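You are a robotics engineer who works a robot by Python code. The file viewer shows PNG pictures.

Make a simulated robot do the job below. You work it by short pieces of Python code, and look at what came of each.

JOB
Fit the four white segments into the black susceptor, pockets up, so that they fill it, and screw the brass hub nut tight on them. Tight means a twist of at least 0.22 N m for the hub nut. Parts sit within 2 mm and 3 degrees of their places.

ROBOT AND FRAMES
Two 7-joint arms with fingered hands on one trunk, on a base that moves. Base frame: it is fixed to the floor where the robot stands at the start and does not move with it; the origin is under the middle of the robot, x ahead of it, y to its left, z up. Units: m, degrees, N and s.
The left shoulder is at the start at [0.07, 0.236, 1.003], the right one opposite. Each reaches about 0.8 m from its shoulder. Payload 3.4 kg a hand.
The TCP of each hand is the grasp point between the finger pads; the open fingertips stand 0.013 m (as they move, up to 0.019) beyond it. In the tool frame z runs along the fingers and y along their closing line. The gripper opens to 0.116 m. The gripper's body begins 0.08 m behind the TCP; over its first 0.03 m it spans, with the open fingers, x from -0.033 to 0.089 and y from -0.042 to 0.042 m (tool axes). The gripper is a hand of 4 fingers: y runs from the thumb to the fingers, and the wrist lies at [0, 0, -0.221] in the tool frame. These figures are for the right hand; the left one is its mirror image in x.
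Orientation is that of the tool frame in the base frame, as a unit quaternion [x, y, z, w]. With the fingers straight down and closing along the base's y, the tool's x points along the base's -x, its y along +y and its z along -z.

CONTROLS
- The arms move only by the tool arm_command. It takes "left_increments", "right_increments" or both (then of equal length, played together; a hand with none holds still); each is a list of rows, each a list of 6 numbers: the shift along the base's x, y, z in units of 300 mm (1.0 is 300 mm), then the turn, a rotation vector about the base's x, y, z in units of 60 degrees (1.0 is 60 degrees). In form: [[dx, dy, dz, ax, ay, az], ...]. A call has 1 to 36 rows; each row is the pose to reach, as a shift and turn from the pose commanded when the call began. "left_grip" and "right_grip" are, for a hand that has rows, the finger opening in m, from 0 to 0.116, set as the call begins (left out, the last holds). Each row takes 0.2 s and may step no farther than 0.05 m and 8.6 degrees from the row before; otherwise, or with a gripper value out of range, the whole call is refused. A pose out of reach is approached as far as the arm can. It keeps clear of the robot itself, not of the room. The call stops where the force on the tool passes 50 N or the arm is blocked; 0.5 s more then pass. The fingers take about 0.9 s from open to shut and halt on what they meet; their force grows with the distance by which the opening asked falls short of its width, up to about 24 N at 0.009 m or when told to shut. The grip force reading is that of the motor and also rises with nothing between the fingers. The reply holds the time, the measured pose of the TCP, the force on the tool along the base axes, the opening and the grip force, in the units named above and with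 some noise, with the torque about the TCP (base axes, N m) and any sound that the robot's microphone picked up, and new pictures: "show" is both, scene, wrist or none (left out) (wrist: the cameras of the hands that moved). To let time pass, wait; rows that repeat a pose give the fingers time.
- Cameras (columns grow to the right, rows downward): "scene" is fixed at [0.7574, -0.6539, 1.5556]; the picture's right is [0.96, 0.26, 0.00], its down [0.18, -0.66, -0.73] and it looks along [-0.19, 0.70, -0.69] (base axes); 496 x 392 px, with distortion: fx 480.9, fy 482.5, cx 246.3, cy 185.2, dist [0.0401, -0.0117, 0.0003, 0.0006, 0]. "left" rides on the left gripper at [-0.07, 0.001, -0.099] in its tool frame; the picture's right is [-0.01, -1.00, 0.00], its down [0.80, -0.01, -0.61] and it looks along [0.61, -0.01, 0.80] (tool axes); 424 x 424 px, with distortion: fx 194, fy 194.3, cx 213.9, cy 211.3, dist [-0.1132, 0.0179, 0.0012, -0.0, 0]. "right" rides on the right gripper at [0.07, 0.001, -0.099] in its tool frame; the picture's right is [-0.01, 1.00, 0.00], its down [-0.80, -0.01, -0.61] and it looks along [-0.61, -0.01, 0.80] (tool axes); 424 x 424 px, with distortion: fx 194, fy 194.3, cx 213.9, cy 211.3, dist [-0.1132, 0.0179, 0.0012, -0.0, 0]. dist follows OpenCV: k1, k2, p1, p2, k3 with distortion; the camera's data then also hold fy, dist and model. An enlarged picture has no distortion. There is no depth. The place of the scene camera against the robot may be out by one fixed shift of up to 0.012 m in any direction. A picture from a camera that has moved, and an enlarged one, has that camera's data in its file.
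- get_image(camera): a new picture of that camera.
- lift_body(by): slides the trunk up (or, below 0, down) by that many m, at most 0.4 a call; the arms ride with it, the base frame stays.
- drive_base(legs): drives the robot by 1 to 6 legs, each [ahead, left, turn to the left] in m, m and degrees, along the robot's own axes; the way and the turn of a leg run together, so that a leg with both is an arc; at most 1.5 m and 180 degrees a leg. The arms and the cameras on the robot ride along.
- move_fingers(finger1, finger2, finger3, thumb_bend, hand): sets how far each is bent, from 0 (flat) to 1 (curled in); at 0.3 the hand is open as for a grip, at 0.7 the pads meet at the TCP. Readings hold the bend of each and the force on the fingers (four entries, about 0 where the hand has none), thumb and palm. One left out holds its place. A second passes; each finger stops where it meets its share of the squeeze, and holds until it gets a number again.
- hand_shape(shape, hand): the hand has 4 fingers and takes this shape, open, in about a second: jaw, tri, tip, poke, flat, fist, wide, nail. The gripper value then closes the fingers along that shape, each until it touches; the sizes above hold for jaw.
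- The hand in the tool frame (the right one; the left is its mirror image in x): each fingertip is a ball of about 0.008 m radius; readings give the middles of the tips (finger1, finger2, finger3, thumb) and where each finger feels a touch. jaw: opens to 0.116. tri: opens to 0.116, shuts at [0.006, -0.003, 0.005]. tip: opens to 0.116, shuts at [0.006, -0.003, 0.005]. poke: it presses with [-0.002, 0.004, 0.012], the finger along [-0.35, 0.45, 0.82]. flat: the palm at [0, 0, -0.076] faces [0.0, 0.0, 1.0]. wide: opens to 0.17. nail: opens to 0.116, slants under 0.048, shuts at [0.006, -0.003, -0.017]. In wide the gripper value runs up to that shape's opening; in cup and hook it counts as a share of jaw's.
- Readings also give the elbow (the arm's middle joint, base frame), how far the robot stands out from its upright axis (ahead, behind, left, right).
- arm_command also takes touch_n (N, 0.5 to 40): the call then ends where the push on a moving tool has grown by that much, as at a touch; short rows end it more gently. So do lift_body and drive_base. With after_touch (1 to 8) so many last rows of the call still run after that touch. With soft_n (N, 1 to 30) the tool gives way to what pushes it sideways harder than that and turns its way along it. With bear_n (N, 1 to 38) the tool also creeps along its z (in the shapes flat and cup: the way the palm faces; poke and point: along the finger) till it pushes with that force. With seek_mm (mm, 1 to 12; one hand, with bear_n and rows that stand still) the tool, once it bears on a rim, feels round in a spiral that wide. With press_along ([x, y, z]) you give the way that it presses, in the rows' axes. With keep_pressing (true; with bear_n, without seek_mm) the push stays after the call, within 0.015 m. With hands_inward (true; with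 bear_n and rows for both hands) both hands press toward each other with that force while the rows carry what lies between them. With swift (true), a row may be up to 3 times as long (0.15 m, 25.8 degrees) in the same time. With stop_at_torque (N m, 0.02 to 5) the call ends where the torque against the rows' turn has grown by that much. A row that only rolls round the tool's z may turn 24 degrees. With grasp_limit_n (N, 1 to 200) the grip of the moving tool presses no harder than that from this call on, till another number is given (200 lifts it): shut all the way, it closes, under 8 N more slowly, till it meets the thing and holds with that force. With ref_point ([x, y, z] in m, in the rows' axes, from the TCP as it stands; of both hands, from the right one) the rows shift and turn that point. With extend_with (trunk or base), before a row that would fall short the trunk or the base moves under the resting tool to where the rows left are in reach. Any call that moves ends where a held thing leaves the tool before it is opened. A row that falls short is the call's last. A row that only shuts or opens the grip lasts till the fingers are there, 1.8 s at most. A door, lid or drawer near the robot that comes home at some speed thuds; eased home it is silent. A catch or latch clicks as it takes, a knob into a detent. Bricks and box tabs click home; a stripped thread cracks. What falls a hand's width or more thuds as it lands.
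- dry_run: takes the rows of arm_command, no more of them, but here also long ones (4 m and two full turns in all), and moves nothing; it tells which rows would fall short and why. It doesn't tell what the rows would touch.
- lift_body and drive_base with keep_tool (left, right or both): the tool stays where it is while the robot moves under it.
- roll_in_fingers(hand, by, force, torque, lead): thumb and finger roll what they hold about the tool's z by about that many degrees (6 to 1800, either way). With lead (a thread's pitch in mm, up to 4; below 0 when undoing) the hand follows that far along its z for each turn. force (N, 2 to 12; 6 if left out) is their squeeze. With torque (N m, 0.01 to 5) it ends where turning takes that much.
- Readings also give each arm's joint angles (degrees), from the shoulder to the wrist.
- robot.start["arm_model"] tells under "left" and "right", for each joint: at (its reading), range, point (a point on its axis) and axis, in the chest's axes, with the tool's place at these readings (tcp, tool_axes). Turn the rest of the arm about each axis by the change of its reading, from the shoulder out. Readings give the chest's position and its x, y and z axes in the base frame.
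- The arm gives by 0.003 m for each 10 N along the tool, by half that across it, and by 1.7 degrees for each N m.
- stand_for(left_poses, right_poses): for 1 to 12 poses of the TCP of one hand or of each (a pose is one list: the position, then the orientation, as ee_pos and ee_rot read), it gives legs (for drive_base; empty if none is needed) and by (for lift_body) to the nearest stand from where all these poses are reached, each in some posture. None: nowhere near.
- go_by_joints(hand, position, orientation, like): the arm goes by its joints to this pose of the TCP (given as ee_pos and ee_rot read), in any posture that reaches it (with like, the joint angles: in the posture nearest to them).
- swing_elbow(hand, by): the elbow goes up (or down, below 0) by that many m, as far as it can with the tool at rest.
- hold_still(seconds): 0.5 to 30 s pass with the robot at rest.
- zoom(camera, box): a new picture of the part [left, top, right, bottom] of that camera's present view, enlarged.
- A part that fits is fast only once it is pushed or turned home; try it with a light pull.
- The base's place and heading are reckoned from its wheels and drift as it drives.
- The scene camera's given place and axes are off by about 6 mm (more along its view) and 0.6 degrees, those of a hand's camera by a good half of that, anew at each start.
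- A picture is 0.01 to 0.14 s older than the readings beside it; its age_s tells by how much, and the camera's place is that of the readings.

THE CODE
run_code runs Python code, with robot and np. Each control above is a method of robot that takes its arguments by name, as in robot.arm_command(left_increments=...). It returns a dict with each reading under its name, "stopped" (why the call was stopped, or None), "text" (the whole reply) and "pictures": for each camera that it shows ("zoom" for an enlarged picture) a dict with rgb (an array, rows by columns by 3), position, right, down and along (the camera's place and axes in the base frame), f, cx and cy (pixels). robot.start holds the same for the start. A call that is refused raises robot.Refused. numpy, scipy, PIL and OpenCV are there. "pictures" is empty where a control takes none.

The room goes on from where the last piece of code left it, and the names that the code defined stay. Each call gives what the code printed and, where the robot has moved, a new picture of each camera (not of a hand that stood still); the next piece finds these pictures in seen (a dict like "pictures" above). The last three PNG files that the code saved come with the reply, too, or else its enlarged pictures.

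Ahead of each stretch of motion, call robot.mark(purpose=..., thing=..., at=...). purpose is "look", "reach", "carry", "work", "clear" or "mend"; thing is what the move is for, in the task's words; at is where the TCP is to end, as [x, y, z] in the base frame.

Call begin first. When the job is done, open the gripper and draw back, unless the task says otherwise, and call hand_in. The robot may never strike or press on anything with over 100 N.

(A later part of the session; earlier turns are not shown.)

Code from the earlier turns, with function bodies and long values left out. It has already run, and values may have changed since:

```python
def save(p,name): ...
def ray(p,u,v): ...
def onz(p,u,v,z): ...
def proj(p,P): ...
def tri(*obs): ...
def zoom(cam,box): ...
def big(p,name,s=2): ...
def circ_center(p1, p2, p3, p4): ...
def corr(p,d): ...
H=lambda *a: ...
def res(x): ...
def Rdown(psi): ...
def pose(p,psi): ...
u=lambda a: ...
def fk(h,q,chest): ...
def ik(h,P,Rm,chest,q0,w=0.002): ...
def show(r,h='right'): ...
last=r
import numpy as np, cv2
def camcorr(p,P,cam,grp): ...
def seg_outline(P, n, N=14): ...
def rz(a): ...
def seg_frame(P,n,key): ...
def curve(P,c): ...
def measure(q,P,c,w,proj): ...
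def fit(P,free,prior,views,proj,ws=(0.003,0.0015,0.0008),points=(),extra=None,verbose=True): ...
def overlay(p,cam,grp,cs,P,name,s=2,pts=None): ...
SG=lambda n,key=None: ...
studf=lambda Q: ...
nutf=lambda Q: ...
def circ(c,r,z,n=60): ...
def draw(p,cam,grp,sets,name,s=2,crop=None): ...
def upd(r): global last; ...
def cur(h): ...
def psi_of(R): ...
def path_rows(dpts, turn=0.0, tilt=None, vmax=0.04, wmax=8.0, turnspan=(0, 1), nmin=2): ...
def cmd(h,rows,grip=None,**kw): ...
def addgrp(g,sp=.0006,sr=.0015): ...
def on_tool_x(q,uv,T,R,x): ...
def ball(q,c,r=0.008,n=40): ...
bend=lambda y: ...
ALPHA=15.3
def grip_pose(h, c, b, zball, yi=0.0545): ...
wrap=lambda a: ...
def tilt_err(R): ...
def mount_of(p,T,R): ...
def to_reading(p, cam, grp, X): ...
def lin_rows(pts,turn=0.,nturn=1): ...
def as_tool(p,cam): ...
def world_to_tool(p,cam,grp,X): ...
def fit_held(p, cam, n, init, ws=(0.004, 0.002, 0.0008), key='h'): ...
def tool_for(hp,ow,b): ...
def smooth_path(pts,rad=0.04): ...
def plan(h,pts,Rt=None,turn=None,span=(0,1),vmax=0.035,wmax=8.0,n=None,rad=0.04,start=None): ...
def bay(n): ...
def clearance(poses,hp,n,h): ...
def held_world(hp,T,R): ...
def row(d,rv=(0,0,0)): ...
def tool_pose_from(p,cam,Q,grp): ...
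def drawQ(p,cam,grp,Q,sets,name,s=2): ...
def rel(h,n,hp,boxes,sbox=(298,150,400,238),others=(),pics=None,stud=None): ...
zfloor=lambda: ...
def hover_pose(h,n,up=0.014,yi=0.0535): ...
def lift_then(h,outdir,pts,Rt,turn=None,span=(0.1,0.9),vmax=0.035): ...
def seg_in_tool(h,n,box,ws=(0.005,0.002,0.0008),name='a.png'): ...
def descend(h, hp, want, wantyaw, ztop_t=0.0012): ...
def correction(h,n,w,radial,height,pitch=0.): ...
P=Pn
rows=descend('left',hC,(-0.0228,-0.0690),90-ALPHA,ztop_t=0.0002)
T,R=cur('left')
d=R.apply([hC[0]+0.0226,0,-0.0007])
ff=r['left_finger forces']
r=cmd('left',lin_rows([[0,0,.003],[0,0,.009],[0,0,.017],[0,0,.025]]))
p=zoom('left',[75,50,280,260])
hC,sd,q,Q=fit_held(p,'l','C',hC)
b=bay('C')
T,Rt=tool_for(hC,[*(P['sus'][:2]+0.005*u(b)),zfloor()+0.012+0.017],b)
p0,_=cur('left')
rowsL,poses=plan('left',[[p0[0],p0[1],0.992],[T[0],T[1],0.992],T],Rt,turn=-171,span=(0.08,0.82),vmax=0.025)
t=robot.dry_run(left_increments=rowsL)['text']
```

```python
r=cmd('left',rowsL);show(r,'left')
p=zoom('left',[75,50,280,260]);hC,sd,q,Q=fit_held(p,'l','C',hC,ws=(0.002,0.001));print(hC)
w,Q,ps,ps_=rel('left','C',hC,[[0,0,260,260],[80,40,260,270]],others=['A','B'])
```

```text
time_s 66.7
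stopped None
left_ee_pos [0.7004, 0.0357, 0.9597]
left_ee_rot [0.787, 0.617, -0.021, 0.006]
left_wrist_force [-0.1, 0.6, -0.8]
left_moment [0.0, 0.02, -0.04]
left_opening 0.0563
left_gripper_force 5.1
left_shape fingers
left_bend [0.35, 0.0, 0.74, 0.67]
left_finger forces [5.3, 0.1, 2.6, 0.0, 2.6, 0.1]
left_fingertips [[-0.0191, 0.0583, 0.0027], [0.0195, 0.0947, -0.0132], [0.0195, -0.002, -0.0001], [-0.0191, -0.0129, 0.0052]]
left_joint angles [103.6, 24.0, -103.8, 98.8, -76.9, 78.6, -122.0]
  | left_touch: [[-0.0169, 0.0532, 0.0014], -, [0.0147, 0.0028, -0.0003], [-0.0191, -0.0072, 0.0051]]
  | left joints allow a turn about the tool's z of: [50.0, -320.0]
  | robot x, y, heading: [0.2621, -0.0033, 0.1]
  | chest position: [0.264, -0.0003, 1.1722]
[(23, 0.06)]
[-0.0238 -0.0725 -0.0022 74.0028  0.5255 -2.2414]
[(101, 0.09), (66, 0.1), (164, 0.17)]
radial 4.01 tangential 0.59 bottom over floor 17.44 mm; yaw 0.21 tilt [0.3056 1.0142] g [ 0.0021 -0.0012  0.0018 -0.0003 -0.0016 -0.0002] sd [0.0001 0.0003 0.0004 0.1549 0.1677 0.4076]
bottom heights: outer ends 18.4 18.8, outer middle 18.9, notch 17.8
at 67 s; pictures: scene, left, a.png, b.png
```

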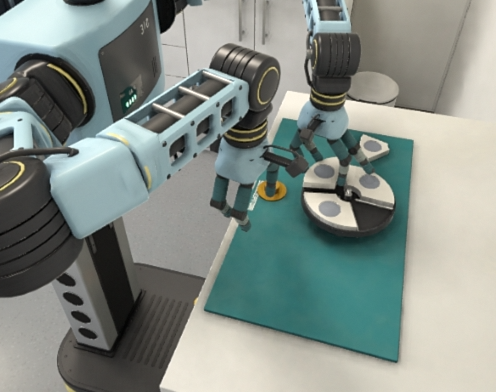

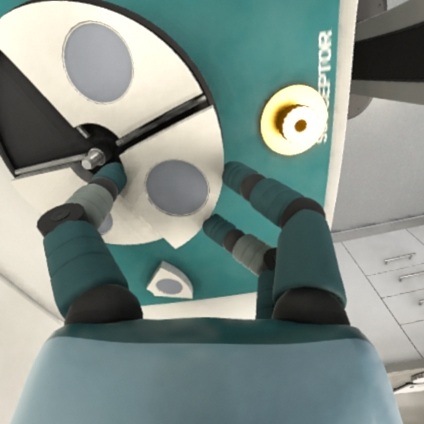

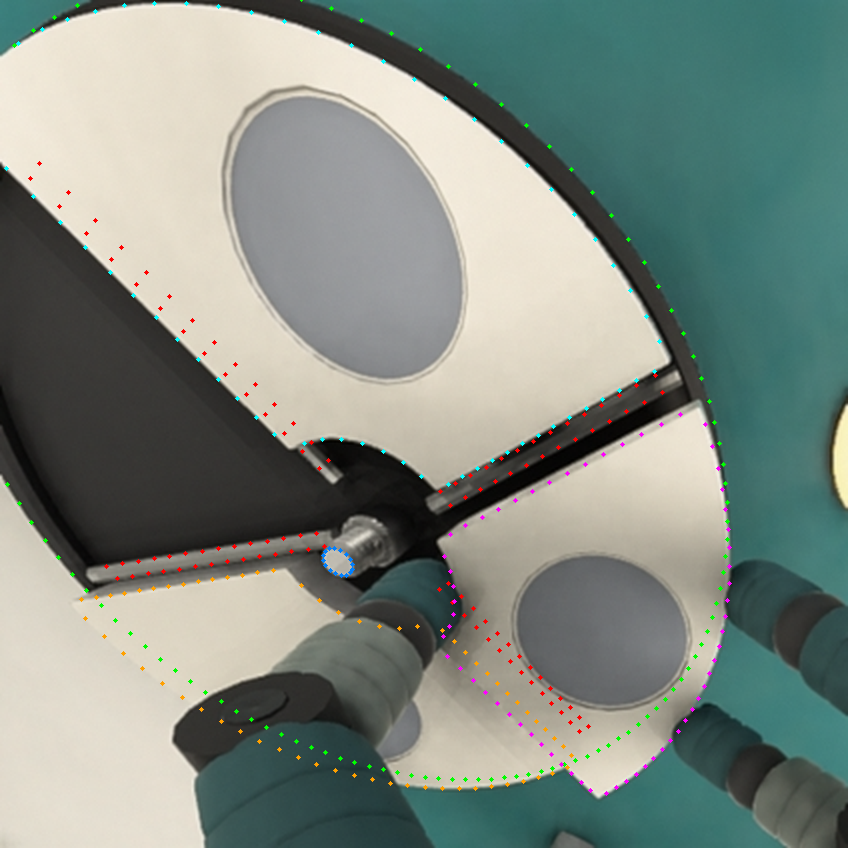

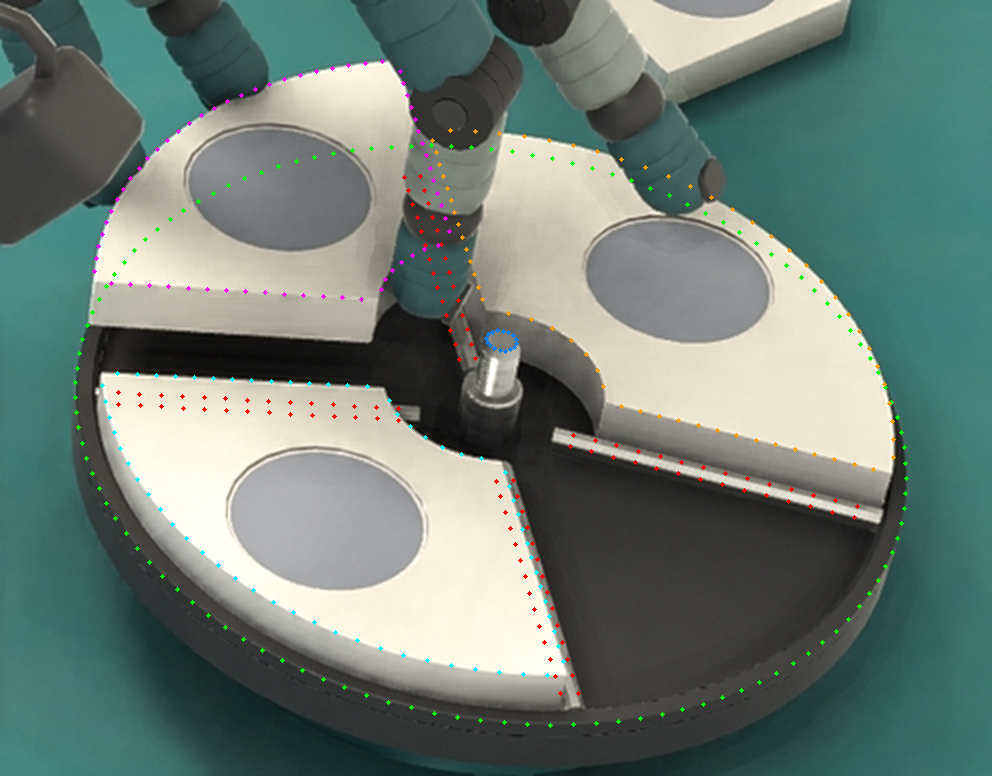

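```python
d,rv=correction('left','C',w,0.0009,0.0060,0.3);print(d,np.degrees(rv))
r=cmd('left',[row([d[0]*f,d[1]*f,d[2]*g],rv*f) for f,g in((0.4,0.15),(0.8,0.4),(1,0.65),(1,0.85),(1,1))],touch_n=3);show(r,'left')
w,Q,ps,ps_=rel('left','C',hC,[[0,0,260,260],[80,40,260,270]],others=['A','B'])
```

```text
[ 0.0031 -0.0008 -0.0133] [-0.4575 -1.2735 -0.2114]
time_s 68.1
stopped None
left_ee_pos [0.7046, 0.034, 0.9462]
left_ee_rot [0.79, 0.613, -0.014, 0.018]
left_wrist_force [-0.6, -0.2, -1.0]
left_moment [0.01, 0.01, -0.04]
left_opening 0.0563
left_gripper_force 5.3
left_shape fingers
left_bend [0.35, 0.0, 0.74, 0.67]
left_finger forces [5.2, 0.0, 2.6, 0.0, 2.6, 0.0]
left_fingertips [[-0.0191, 0.0583, 0.0027], [0.0195, 0.0947, -0.0132], [0.0195, -0.002, -0.0001], [-0.0191, -0.0129, 0.0052]]
left_joint angles [102.6, 24.2, -104.7, 99.7, -79.5, 76.3, -121.6]
  | left_touch: [[-0.0165, 0.0526, 0.002], -, [0.0146, 0.0026, 0.0004], [-0.0191, -0.0068, 0.0041]]
  | left joints allow a turn about the tool's z of: [50.0, -320.0]
  | robot x, y, heading: [0.2621, -0.0033, 0.1]
  | chest position: [0.264, -0.0003, 1.1722]
[(117, 0.08), (87, 0.07), (160, 0.19)]
radial 1.09 tangential 0.63 bottom over floor 6.81 mm; yaw -0.31 tilt [-0.2235 -0.5658] g [ 0.0017 -0.0001  0.002   0.0015  0.0005 -0.0013] sd [0.0001 0.0003 0.0003 0.1602 0.1562 0.3192]
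bottom heights: outer ends 6.2 6.1, outer middle 6.0, notch 6.6
at 68 s; pictures: scene, left, a.png, b.png
```

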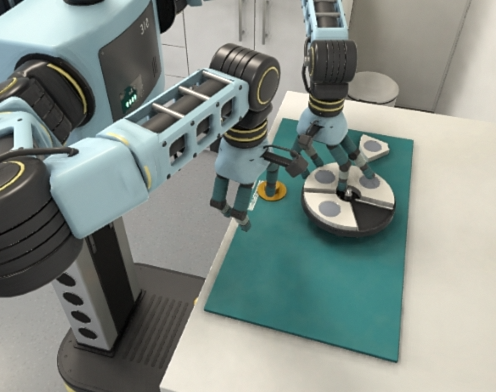

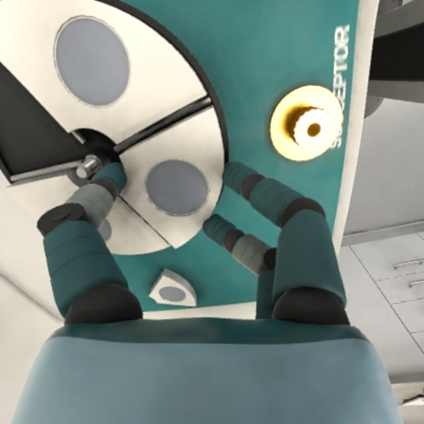

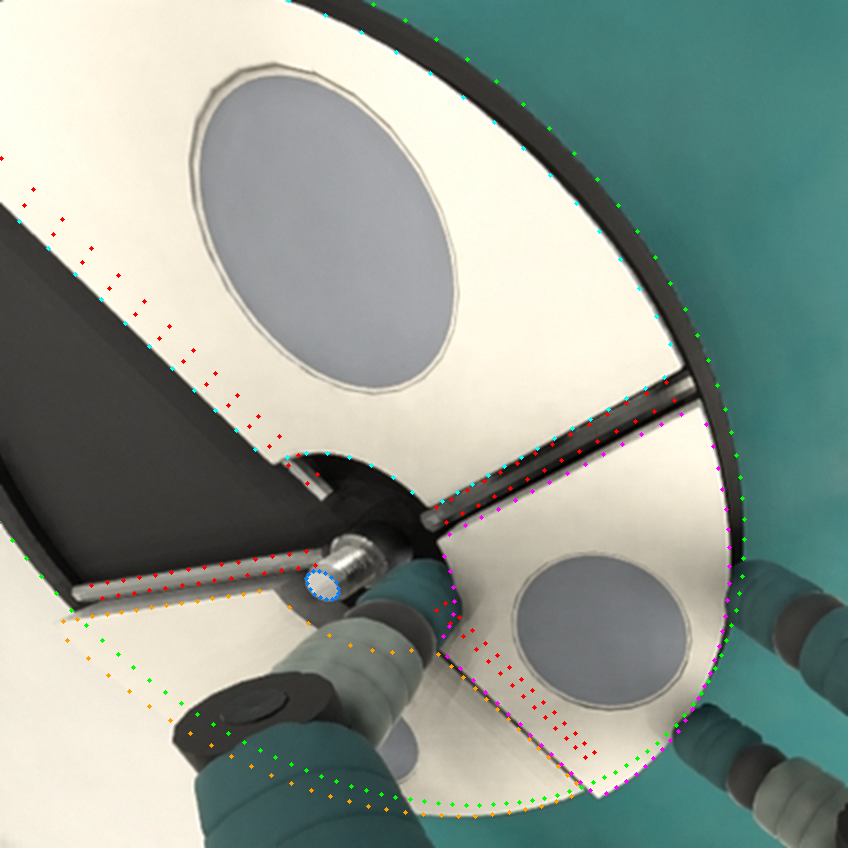

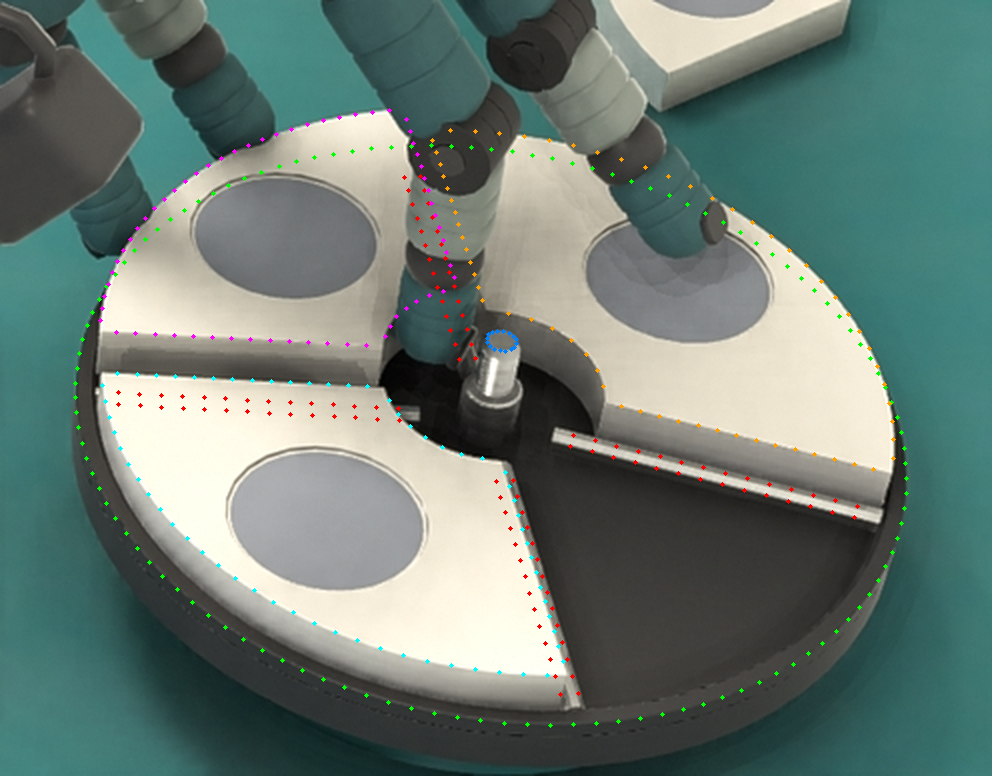

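```python
d,rv=correction('left','C',w,0.0007,-0.0010,0.3);print(d,np.degrees(rv))
N=8
r=cmd('left',[row([d[0],d[1],d[2]*(i+1)/N],rv) for i in range(N)],touch_n=2.5);show(r,'left')
p=zoom('left',[75,50,280,260]);hC2,sd,q,Q=fit_held(p,'l','C',hC,ws=(0.002,0.001));print(hC2)
w,Q,ps,ps_=rel('left','C',hC2,[[0,0,260,260],[80,40,260,270]],others=['A','B'])
```

```text
[ 0.0004  0.     -0.0074] [0.0708 0.3073 0.311 ]
time_s 70.0
stopped stopped in row 7 (left hand): the force on the tool changed by as much as was asked; the commanded pose now lies on the row's line, as far along as the tool got
left_ee_pos [0.7037, 0.0346, 0.9421]
left_ee_rot [0.788, 0.616, -0.018, 0.015]
left_wrist_force [0.2, -0.4, 1.0]
left_moment [-0.03, 0.06, 0.02]
left_opening 0.0565
left_gripper_force 5.9
left_shape fingers
left_bend [0.35, 0.0, 0.74, 0.67]
left_finger forces [5.6, 0.1, 2.5, 0.0, 3.5, 0.0]
left_fingertips [[-0.0186, 0.0591, 0.0033], [0.0195, 0.0947, -0.0132], [0.0193, -0.0012, -0.0014], [-0.0191, -0.0129, 0.0052]]
left_joint angles [102.0, 24.1, -104.8, 99.2, -79.4, 76.2, -121.6]
  | left_touch: [[-0.0169, 0.0533, 0.0024], -, [0.0154, 0.0039, 0.0], [-0.0192, -0.0082, 0.006]]
  | left joints allow a turn about the tool's z of: [50.0, -320.0]
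  | robot x, y, heading: [0.2621, -0.0033, 0.1]
  | chest position: [0.264, -0.0004, 1.1721]
  | stopped in row 7 (left hand): the force on the tool changed by as much as was asked; the commanded pose now lies on the row's line, as far along as the tool got
[(35, 0.09)]
[-0.0238 -0.073  -0.0016 73.8103 -0.2061 -2.5598]
[(117, 0.09), (88, 0.07), (161, 0.18)]
radial 0.71 tangential -0.16 bottom over floor 1.93 mm; yaw 0.03 tilt [ 0.0239 -0.223 ] g [ 0.0006 -0.0011  0.0005  0.0012  0.0027 -0.0015] sd [0.0001 0.0002 0.0003 0.1512 0.1422 0.2999]
bottom heights: outer ends 1.8 1.6, outer middle 1.7, notch 1.9
at 70 s; pictures: scene, left, a.png, b.png
```

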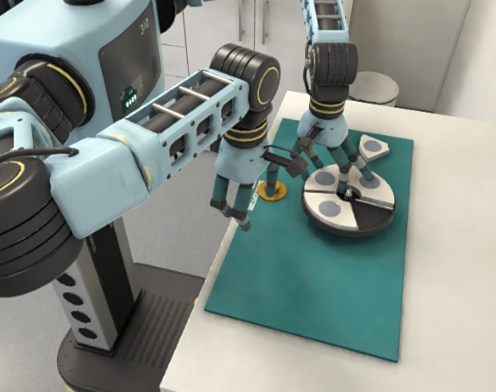

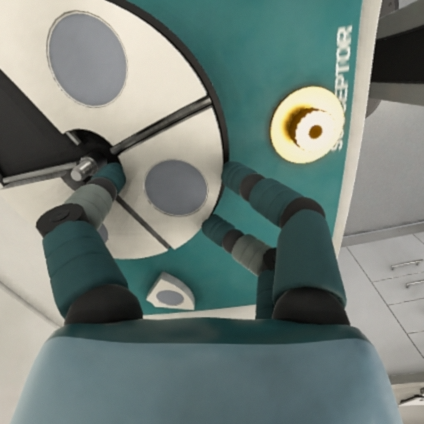

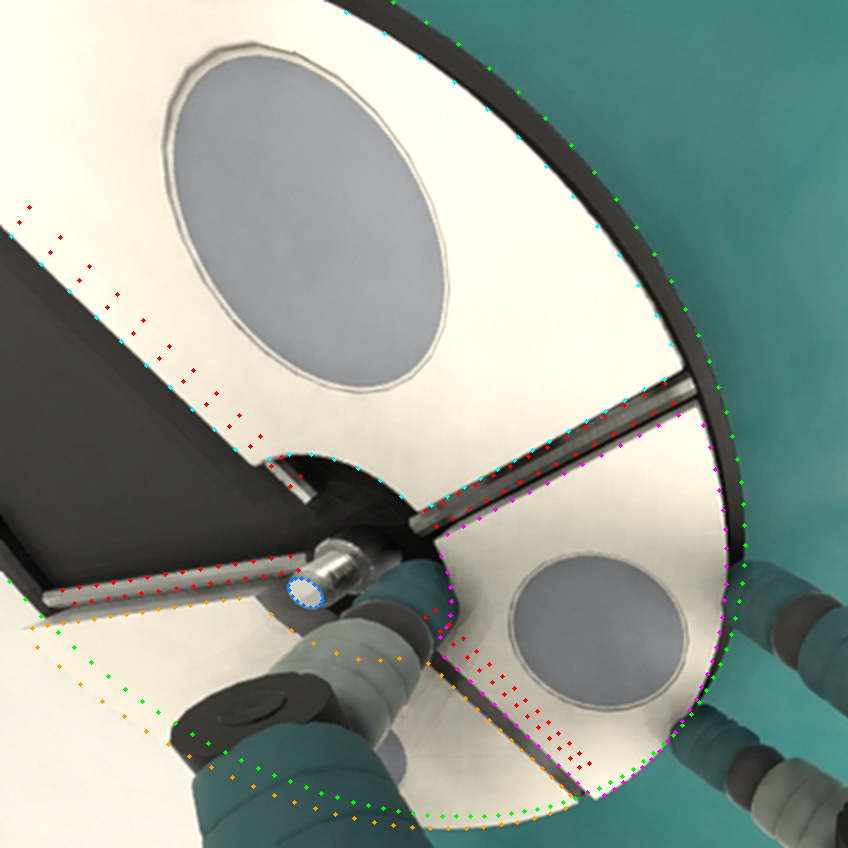

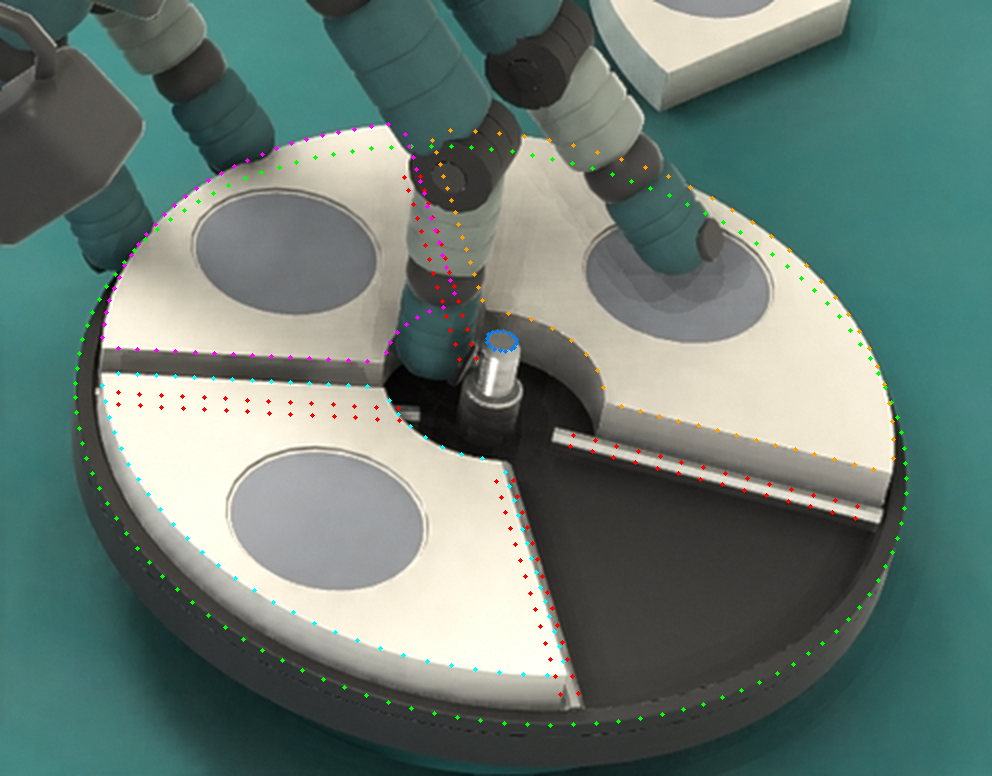

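```python
robot.mark(purpose='clear',thing='white segment (82 degrees)',at=[0.704,0.035,0.99])
r=upd(robot.move_fingers(hand='left',finger1=0.357,thumb_bend=0.60,finger3=0.67));show(r,'left')
p=zoom('left',[75,50,280,260]);hC2,sd,q,Q=fit_held(p,'l','C',hC2,ws=(0.003,0.001));print(hC2)
w,Q,ps,ps_=rel('left','C',hC2,[[0,0,260,260],[80,40,260,270]],others=['A','B'])
```

```text
time_s 71.5
stopped None
left_ee_pos [0.7037, 0.0344, 0.9416]
left_ee_rot [0.788, 0.616, -0.017, 0.016]
left_wrist_force [-0.2, -0.1, -0.3]
left_moment [0.01, 0.01, 0.0]
left_opening 0.0682
left_gripper_force 0.0
left_shape fingers
left_bend [0.34, 0.0, 0.68, 0.6]
left_finger forces [0.5, 0.0, 0.1, 0.0, 0.0, 0.1]
left_fingertips [[-0.0194, 0.0605, 0.0034], [0.0195, 0.0947, -0.0132], [0.0187, -0.0118, 0.0039], [-0.0189, -0.0222, 0.0047]]
left_joint angles [101.9, 24.1, -104.9, 99.2, -79.5, 76.1, -121.5]
  | left_touch: [[-0.0163, 0.0529, 0.0026], -, -, -]
  | robot x, y, heading: [0.2621, -0.0033, 0.1]
  | chest position: [0.2639, -0.0005, 1.1722]
[(37, 0.06)]
[-0.0236 -0.0728 -0.003  74.1338  0.2519 -2.3632]
[(127, 0.08), (98, 0.1), (165, 0.16)]
radial 0.72 tangential -0.23 bottom over floor 0.21 mm; yaw 0.33 tilt [-0.0689 -0.0673] g [ 0.0007 -0.0012  0.0006  0.0013  0.0021 -0.0014] sd [0.0001 0.0002 0.0003 0.1475 0.14   0.288 ]
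bottom heights: outer ends 0.1 0.1, outer middle 0.1, notch 0.2
at 71 s; pictures: scene, left, a.png, b.png
```

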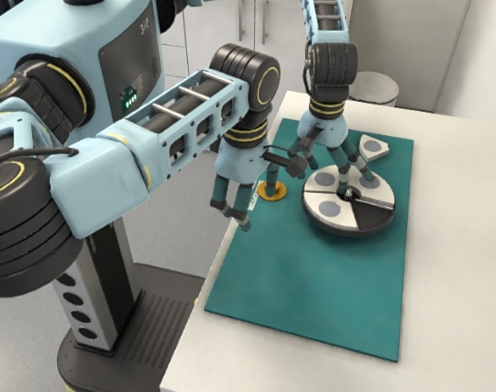

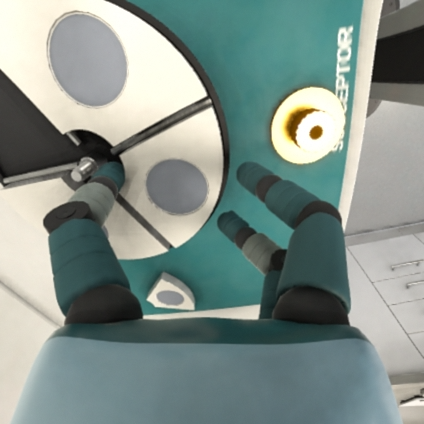

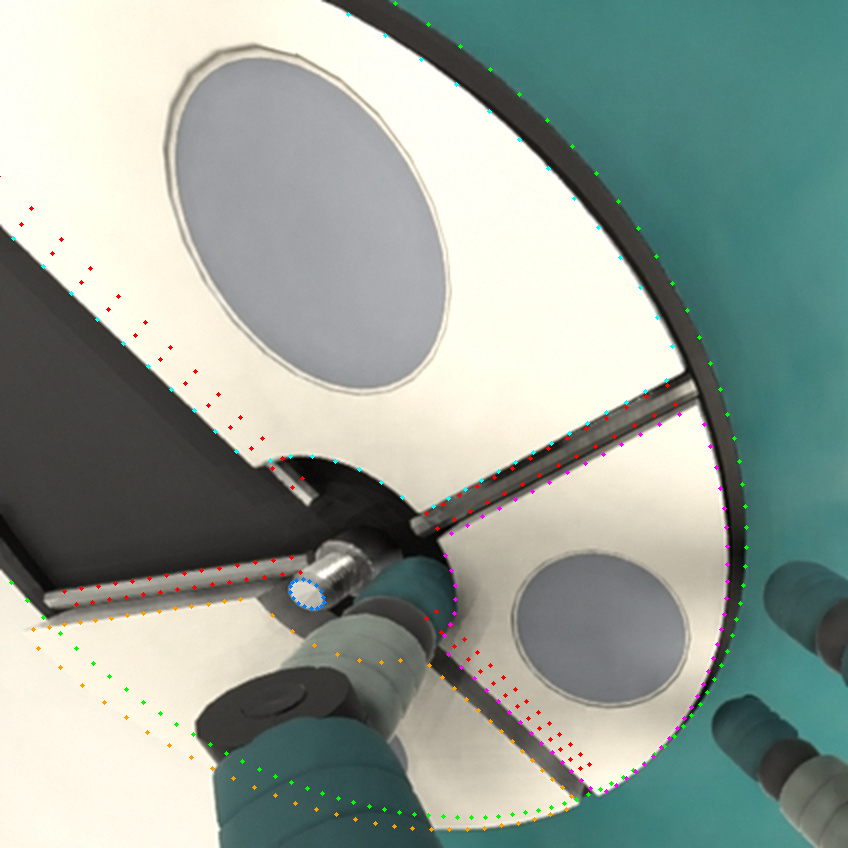

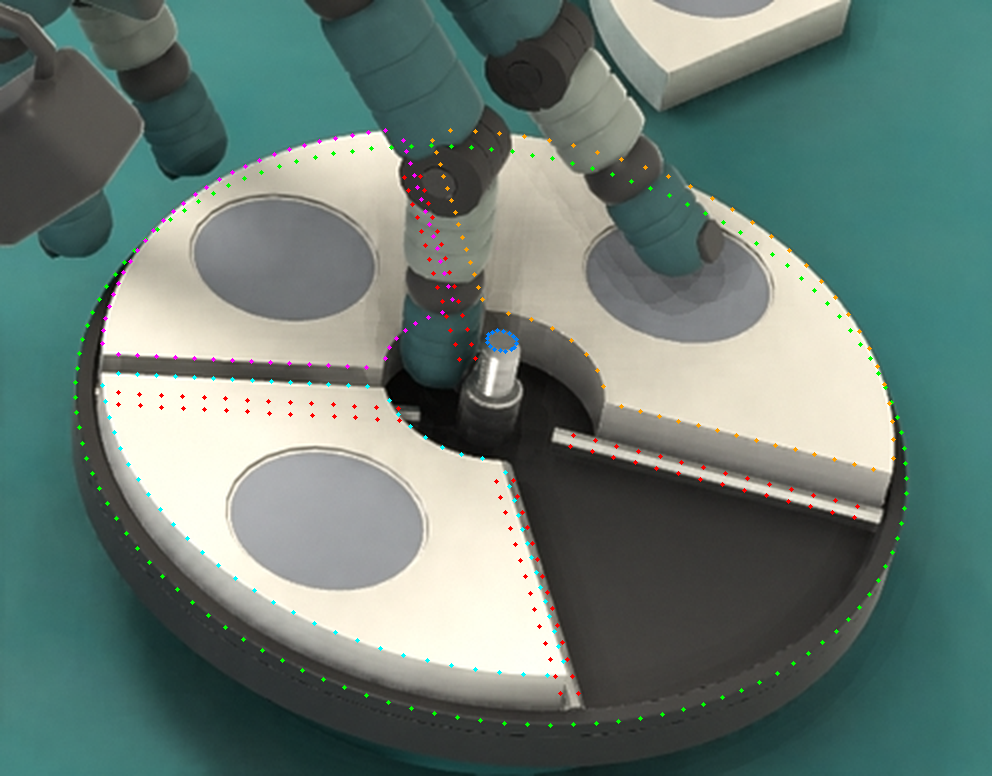

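```python
P['fC']=w.copy()
T,psi=hover_pose('left','D',yi=0.0540);print(T,psi)
p0,R0_=cur('left');o=np.array([*(-0.0002*u(bay('C'))),0])
pre=[o+[0,0,0.002],o+[0,0,0.007],o+[0,0,0.016]]
rows,poses=plan('left',[np.array([*(p0+o)[:2],0.995]),[T[0],T[1],0.995],T],Rdown(psi),span=(0.15,0.85),start=(p0+pre[-1],R0_),rad=0.025,vmax=0.03)
rows=[row(x) for x in pre]+[[float(v) for v in np.array(r_)+np.r_[pre[-1]/0.3,0,0,0]] for r_ in rows]
for pos,Rk in poses[:5]: print(pos,round(psi_of(Rk)),(pos+Rk.apply(last['left_fingertips'][0])))
print(len(rows),robot.dry_run(left_increments=rows)['text'])
robot.mark(purpose='reach',thing='white segment (66 degrees)',at=[float(T[0]),float(T[1]),0.903])
r=cmd('left',rows);show(r,'left')
hD,p=seg_in_tool('left','D',[85,60,280,255])
```

```text
[0.7869 0.1964 0.9288] 28.057902363365532
[0.7039 0.0343 0.965 ] -14 [0.7579 0.0007 0.9628]
[0.7058 0.0381 0.9864] -14 [0.7599 0.0046 0.9842]
[0.7182 0.0622 0.995 ] -10 [0.7746 0.0328 0.9926]
[0.7317 0.0886 0.995 ] -3 [0.7911 0.066  0.9925]
[0.7452 0.115  0.995 ] 4 [0.8069 0.0995 0.9923]
14 every row is in reach
left fingertips at the last pose, as now bent (base frame): [[0.851, 0.209, 0.925], [0.863, 0.259, 0.943], [0.769, 0.208, 0.925], [0.777, 0.169, 0.924]]
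time_s 74.8
stopped None
left_ee_pos [0.7879, 0.1971, 0.9284]
left_ee_rot [0.513, 0.858, 0.001, -0.001]
left_wrist_force [-0.4, -0.5, -0.5]
left_moment [0.01, 0.03, 0.02]
left_opening 0.0664
left_gripper_force 0.1
left_shape fingers
left_bend [0.35, 0.0, 0.67, 0.6]
left_finger forces [0.0, 0.0, 0.0, 0.0, 0.1, 0.0]
left_fingertips [[-0.019, 0.0592, 0.0056], [0.0195, 0.0947, -0.0132], [0.0195, -0.0119, 0.0054], [-0.0189, -0.0222, 0.0047]]
left_joint angles [102.9, 39.4, -111.2, 88.1, -79.6, 77.6, -106.2]
  | left joints allow a turn about the tool's z of: [60.0, -290.0]
  | robot x, y, heading: [0.2621, -0.0033, 0.1]
  | chest position: [0.2645, -0.0009, 1.1699]
[(63, 0.05)]
expected [-0.0232 -0.0662 -0.0266 74.5085  0.0396  0.1572] found [-0.022  -0.0666 -0.029  74.4718 -0.0072  0.2946]
tip radii [0.0079 0.0501 0.0888 0.0888]
at 75 s; pictures: scene, left, a.png
```

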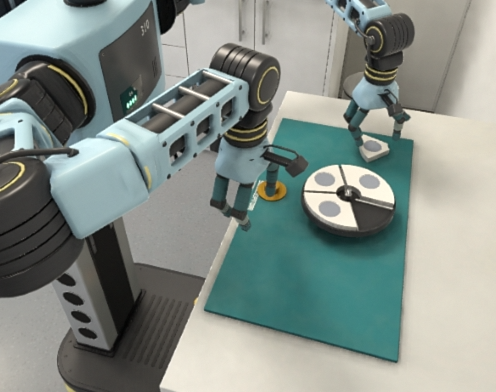

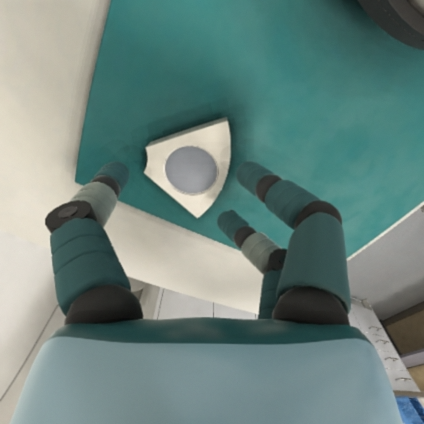

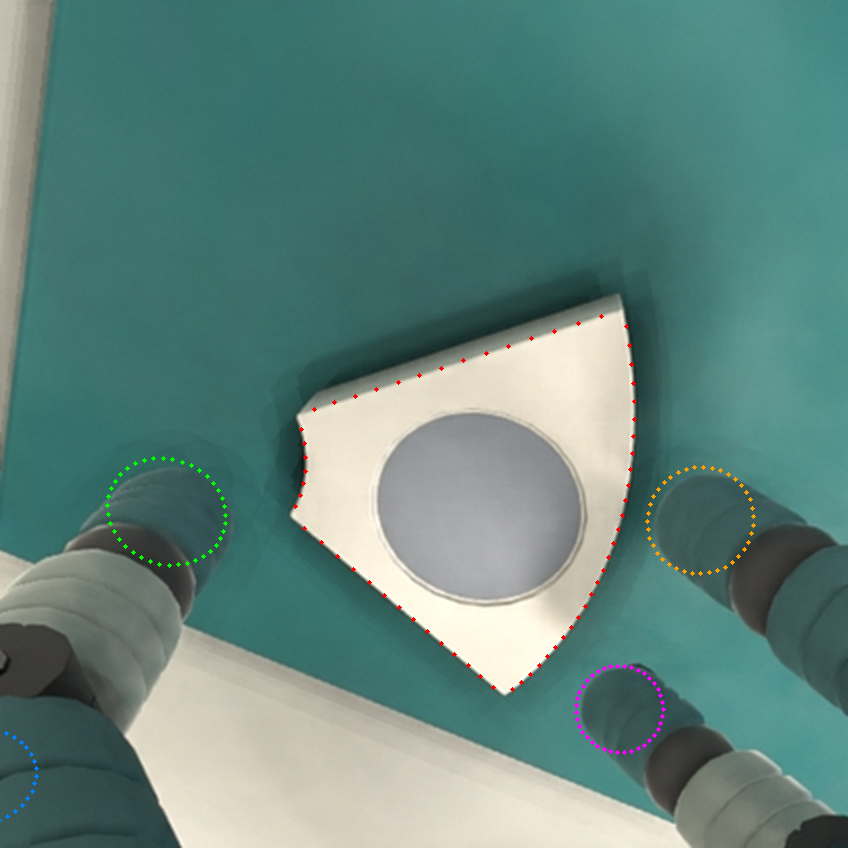

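```python
rows=descend('left',hD,(-0.0228,-0.0690),90-ALPHA,ztop_t=-0.0019)[:8]
r=cmd('left',rows,touch_n=2.0);show(r,'left')
hD,p=seg_in_tool('left','D',[75,50,280,255])
```

```text
d [-0.0026 -0.0001 -0.0271] [-0.1571 -0.0399 -0.2282]
time_s 76.9
stopped None
left_ee_pos [0.7838, 0.1975, 0.9018]
left_ee_rot [0.514, 0.858, 0.001, 0.0]
left_wrist_force [0.1, -0.7, 1.0]
left_moment [-0.01, -0.01, -0.01]
left_opening 0.0664
left_gripper_force 0.0
left_shape fingers
left_bend [0.35, 0.0, 0.67, 0.6]
left_finger forces [0.0, 0.0, 0.0, 0.1, 0.0, 0.1]
left_fingertips [[-0.019, 0.0592, 0.0056], [0.0195, 0.0947, -0.0132], [0.0195, -0.0119, 0.0054], [-0.0189, -0.0222, 0.0047]]
left_joint angles [100.4, 39.4, -112.2, 88.2, -81.5, 74.8, -105.8]
  | left joints allow a turn about the tool's z of: [60.0, -280.0]
  | robot x, y, heading: [0.2621, -0.0033, 0.1]
  | chest position: [0.2646, -0.0008, 1.1699]
[(77, 0.05)]
expected [-0.0253 -0.0697 -0.0001 74.6068  0.0983  0.0589] found [-0.0236 -0.0678 -0.0029 74.5593  0.0305  0.1878]
tip radii [0.0098 0.0507 0.0906 0.0902]
at 77 s; pictures: scene, left, a.png
```

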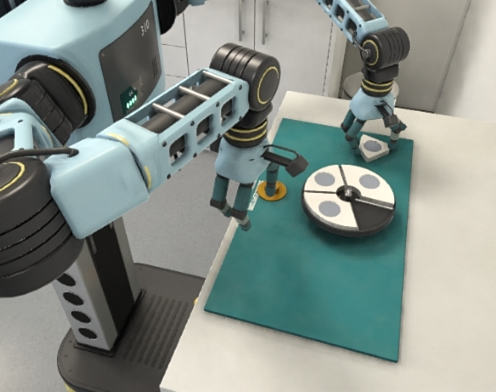

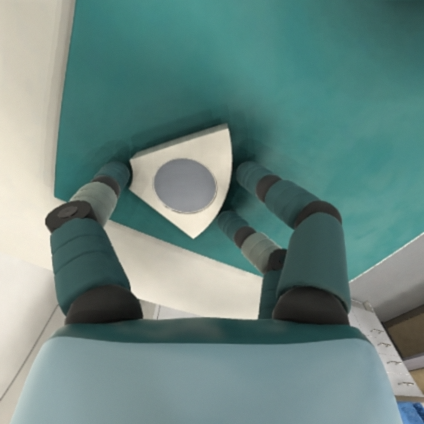

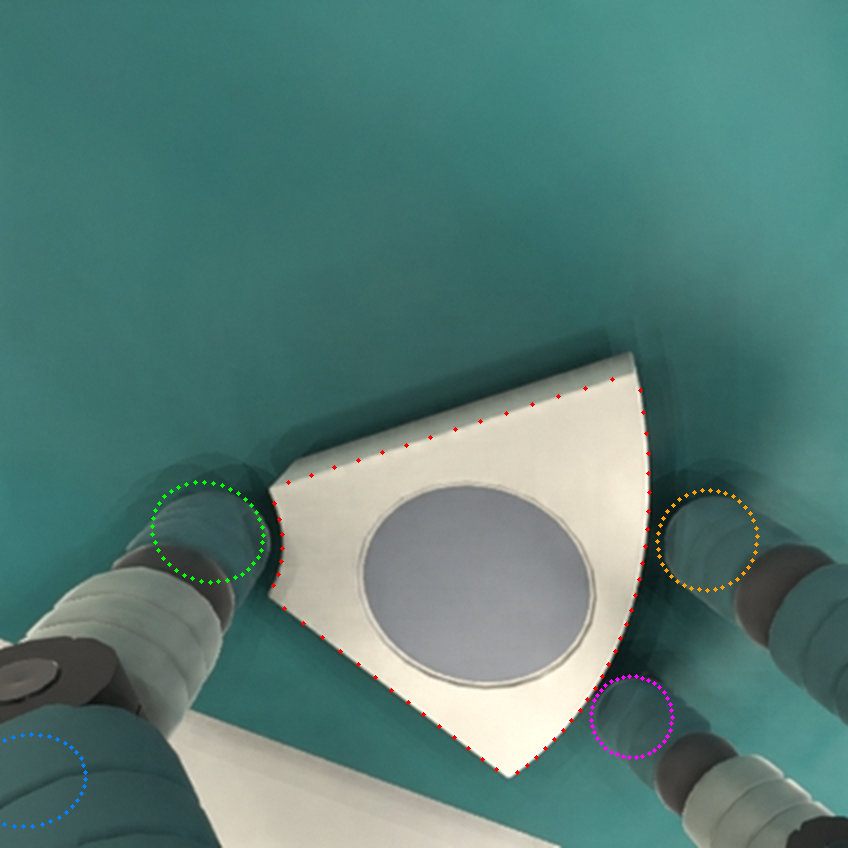

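```python
T,R=cur('left');d=R.apply([hD[0]+0.0228,0,0.0010]);print(d)
r=cmd('left',[row(d)])
r=upd(robot.move_fingers(hand='left',finger1=0.435,thumb_bend=0.69,finger3=0.74));show(r,'left')
ff=r['left_finger forces'];assert min(ff[0],ff[2],ff[4])>0.7
robot.mark(purpose='carry',thing='white segment (66 degrees)',at=[0.84,-0.033,0.944])
r=cmd('left',lin_rows([[0,0,.003],[0,0,.009],[0,0,.017],[0,0,.025]]));show(r,'left')
p=zoom('left',[75,50,280,260]);hD,sd,q,Q=fit_held(p,'l','D',hD);print(hD)
overlay(q,'l',None,SG('D','h')[:1],Q,'a.png')
```

```text
[ 0.0004 -0.0007 -0.001 ]
time_s 78.6
stopped None
left_ee_pos [0.7851, 0.1971, 0.9021]
left_ee_rot [0.515, 0.857, -0.001, 0.0]
left_wrist_force [-1.4, 0.8, 3.7]
left_moment [-0.06, 0.05, -0.04]
left_opening 0.0603
left_gripper_force 5.2
left_shape fingers
left_bend [0.37, 0.0, 0.73, 0.64]
left_finger forces [3.1, 0.1, 3.1, 0.0, 4.2, 0.0]
left_fingertips [[-0.0184, 0.0565, 0.004], [0.0195, 0.0947, -0.0132], [0.0186, -0.004, 0.0012], [-0.0182, -0.0187, 0.0064]]
left_joint angles [100.1, 39.2, -112.0, 87.7, -81.2, 74.7, -106.4]
  | left_touch: [[-0.0151, 0.0509, 0.0031], -, [0.0151, 0.0028, 0.0014], [-0.0201, -0.0213, 0.0155]]
  | robot x, y, heading: [0.2621, -0.0033, 0.1]
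  | chest position: [0.2631, -0.0015, 1.1705]
time_s 80.0
stopped None
left_ee_pos [0.7851, 0.1962, 0.925]
left_ee_rot [0.515, 0.857, 0.0, 0.0]
left_wrist_force [0.9, 0.2, -1.0]
left_moment [-0.01, 0.01, 0.02]
left_opening 0.0604
left_gripper_force 3.5
left_shape fingers
left_bend [0.37, 0.0, 0.73, 0.64]
left_finger forces [3.7, 0.0, 3.6, 0.0, 0.0, 0.0]
left_fingertips [[-0.0189, 0.0569, 0.0036], [0.0195, 0.0947, -0.0132], [0.0184, -0.0035, 0.0005], [-0.0182, -0.0187, 0.0064]]
left_joint angles [102.3, 39.7, -110.8, 88.3, -80.1, 77.5, -106.2]
  | left_touch: [[-0.0151, 0.0514, 0.0031], -, [0.0151, 0.002, 0.0009], -]
  | left joints allow a turn about the tool's z of: [60.0, -290.0]
  | robot x, y, heading: [0.2621, -0.0033, 0.1]
  | chest position: [0.2633, -0.0015, 1.1721]
[(57, 0.09)]
[-0.0258 -0.0695 -0.0017 71.6137 -4.3958 -6.9955]
at 80 s; pictures: scene, left, a.png
```

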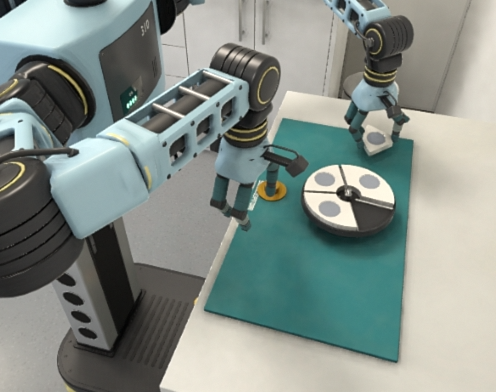

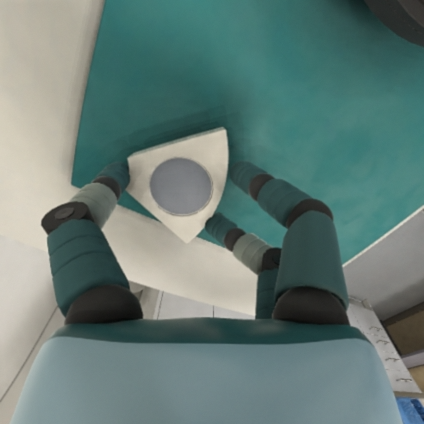

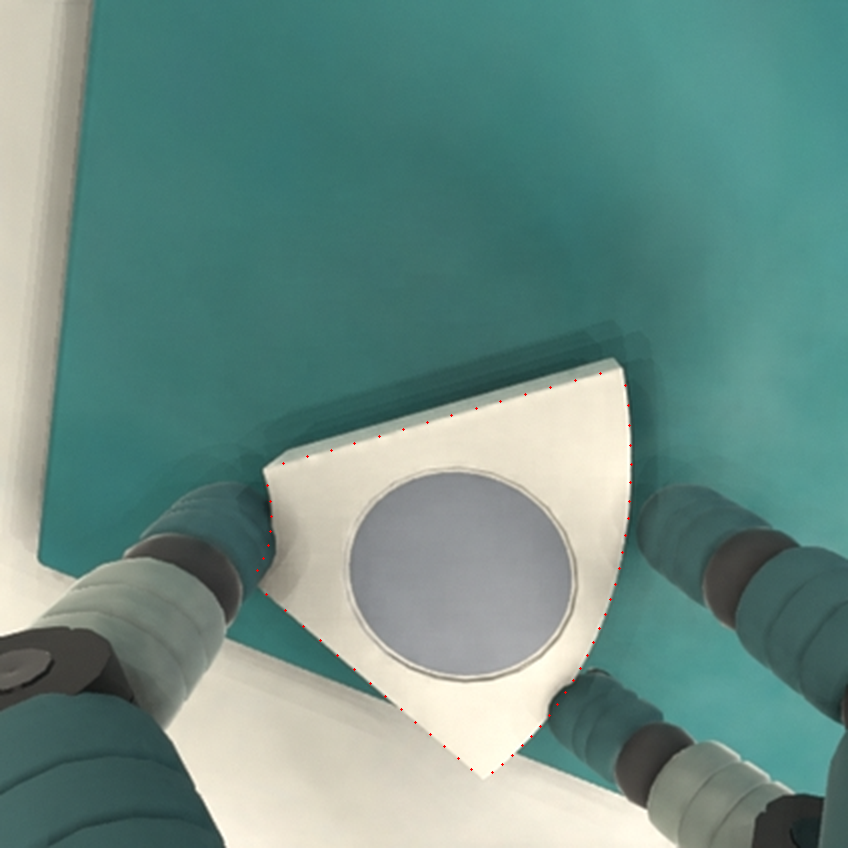

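```python
robot.mark(purpose='mend',thing='white segment (66 degrees)',at=[0.785,0.196,0.9035])
r=cmd('left',lin_rows([[0,0,z] for z in(-.006,-.012,-.016,-.018,-.020,-.0213,-.0221)]));show(r,'left')
p=zoom('left',[75,50,280,260]);hD,sd,q,Q=fit_held(p,'l','D',hD*[1,1,1,1,0.4,0.4]);print(hD)
overlay(q,'l',None,SG('D','h')[:1],Q,'a.png')
big(zoom('scene',[335,105,415,175]),'b.png')
```

```text
time_s 81.7
stopped None
left_ee_pos [0.7858, 0.1962, 0.9045]
left_ee_rot [0.515, 0.857, 0.0, 0.0]
left_wrist_force [0.1, 0.2, -1.1]
left_moment [0.0, 0.02, -0.04]
left_opening 0.0604
left_gripper_force 3.6
left_shape fingers
left_bend [0.37, 0.0, 0.73, 0.64]
left_finger forces [3.6, 0.0, 3.6, 0.0, 0.0, 0.0]
left_fingertips [[-0.0189, 0.0569, 0.0036], [0.0195, 0.0947, -0.0132], [0.0184, -0.0035, 0.0005], [-0.0182, -0.0187, 0.0064]]
left_joint angles [100.0, 39.2, -111.4, 87.7, -81.5, 75.3, -106.1]
  | left_touch: [[-0.0145, 0.051, 0.0027], -, [0.015, 0.0028, 0.0009], -]
  | left joints allow a turn about the tool's z of: [60.0, -280.0]
  | robot x, y, heading: [0.2621, -0.0033, 0.1]
  | chest position: [0.2633, -0.0015, 1.1721]
[(55, 0.05)]
[-0.0258 -0.0696 -0.0019 71.6647 -1.4511 -3.0543]
at 82 s; pictures: scene, left, a.png, b.png
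```

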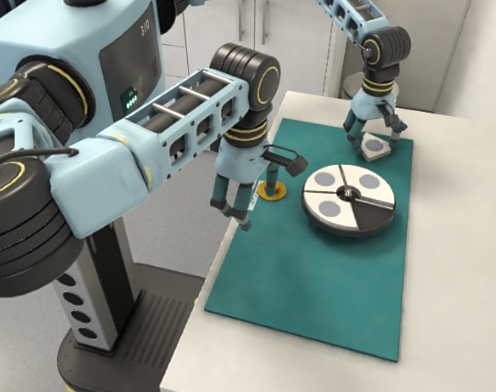

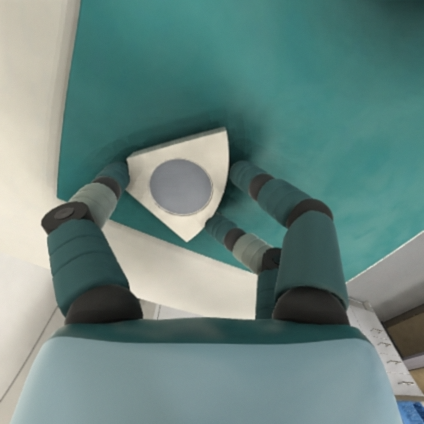

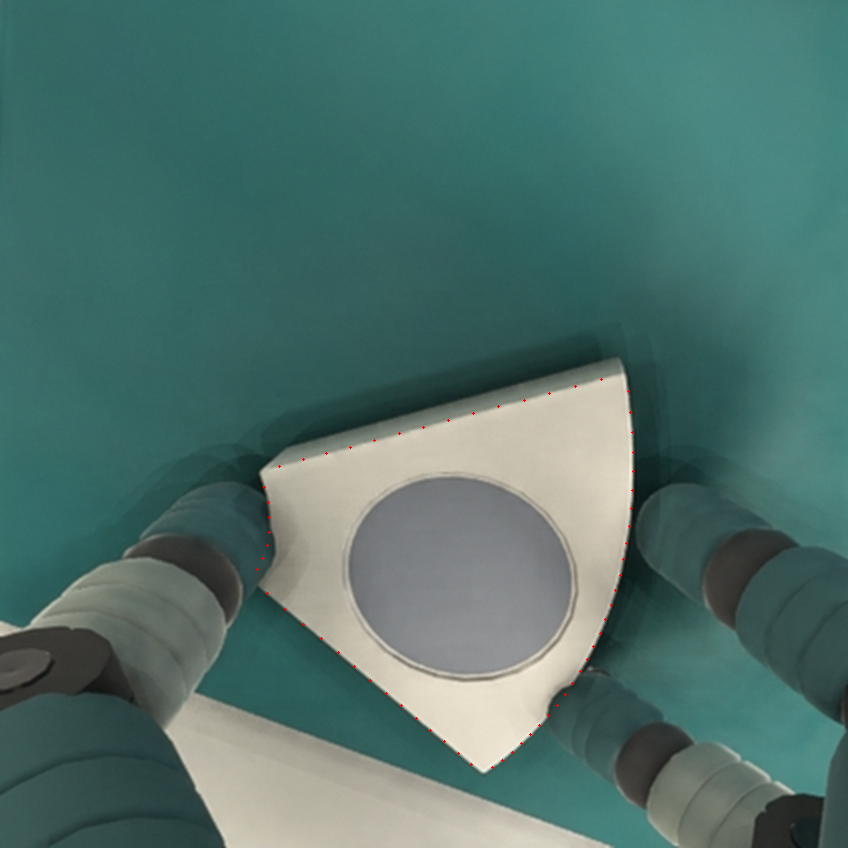

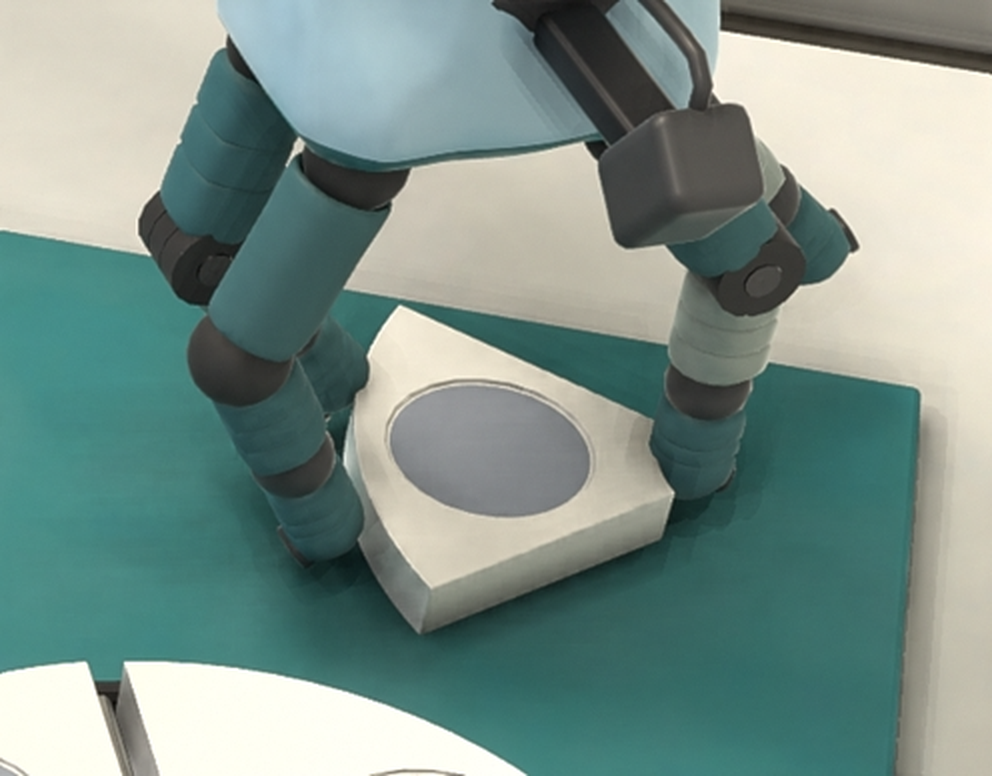

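```python
r=upd(robot.move_fingers(hand='left',thumb_bend=0.70));show(r,'left')
ff=r['left_finger forces'];tt=r.get('left_touch');print(tt)
p=zoom('left',[75,50,280,260]);hD,sd,q,Q=fit_held(p,'l','D',hD);print(hD)
overlay(q,'l',None,SG('D','h')[:1],Q,'a.png')
```

```text
time_s 82.7
stopped None
left_ee_pos [0.7857, 0.1959, 0.9045]
left_ee_rot [0.515, 0.857, 0.0, 0.0]
left_wrist_force [-0.7, -0.1, -0.6]
left_moment [-0.03, 0.02, -0.04]
left_opening 0.056
left_gripper_force 5.4
left_shape fingers
left_bend [0.35, 0.0, 0.74, 0.69]
left_finger forces [5.0, 0.1, 2.0, 0.0, 3.7, 0.0]
left_fingertips [[-0.0196, 0.0603, 0.0044], [0.0195, 0.0947, -0.0132], [0.0196, 0.0001, -0.0011], [-0.0181, -0.0116, 0.0056]]
left_joint angles [99.9, 39.2, -111.4, 87.7, -81.5, 75.3, -106.1]
  | left_touch: [[-0.015, 0.0543, 0.0025], -, [0.0143, 0.005, 0.0003], [-0.0188, -0.0059, 0.0059]]
  | robot x, y, heading: [0.2621, -0.0033, 0.1]
  | chest position: [0.2631, -0.0016, 1.1721]
[[-0.015, 0.0543, 0.0025], None, [0.0143, 0.005, 0.0003], [-0.0188, -0.0059, 0.0059]]
[(55, 0.06)]
[-0.0253 -0.0729 -0.0016 72.1764 -1.1528 -3.7937]
at 83 s; pictures: scene, left, a.png
```

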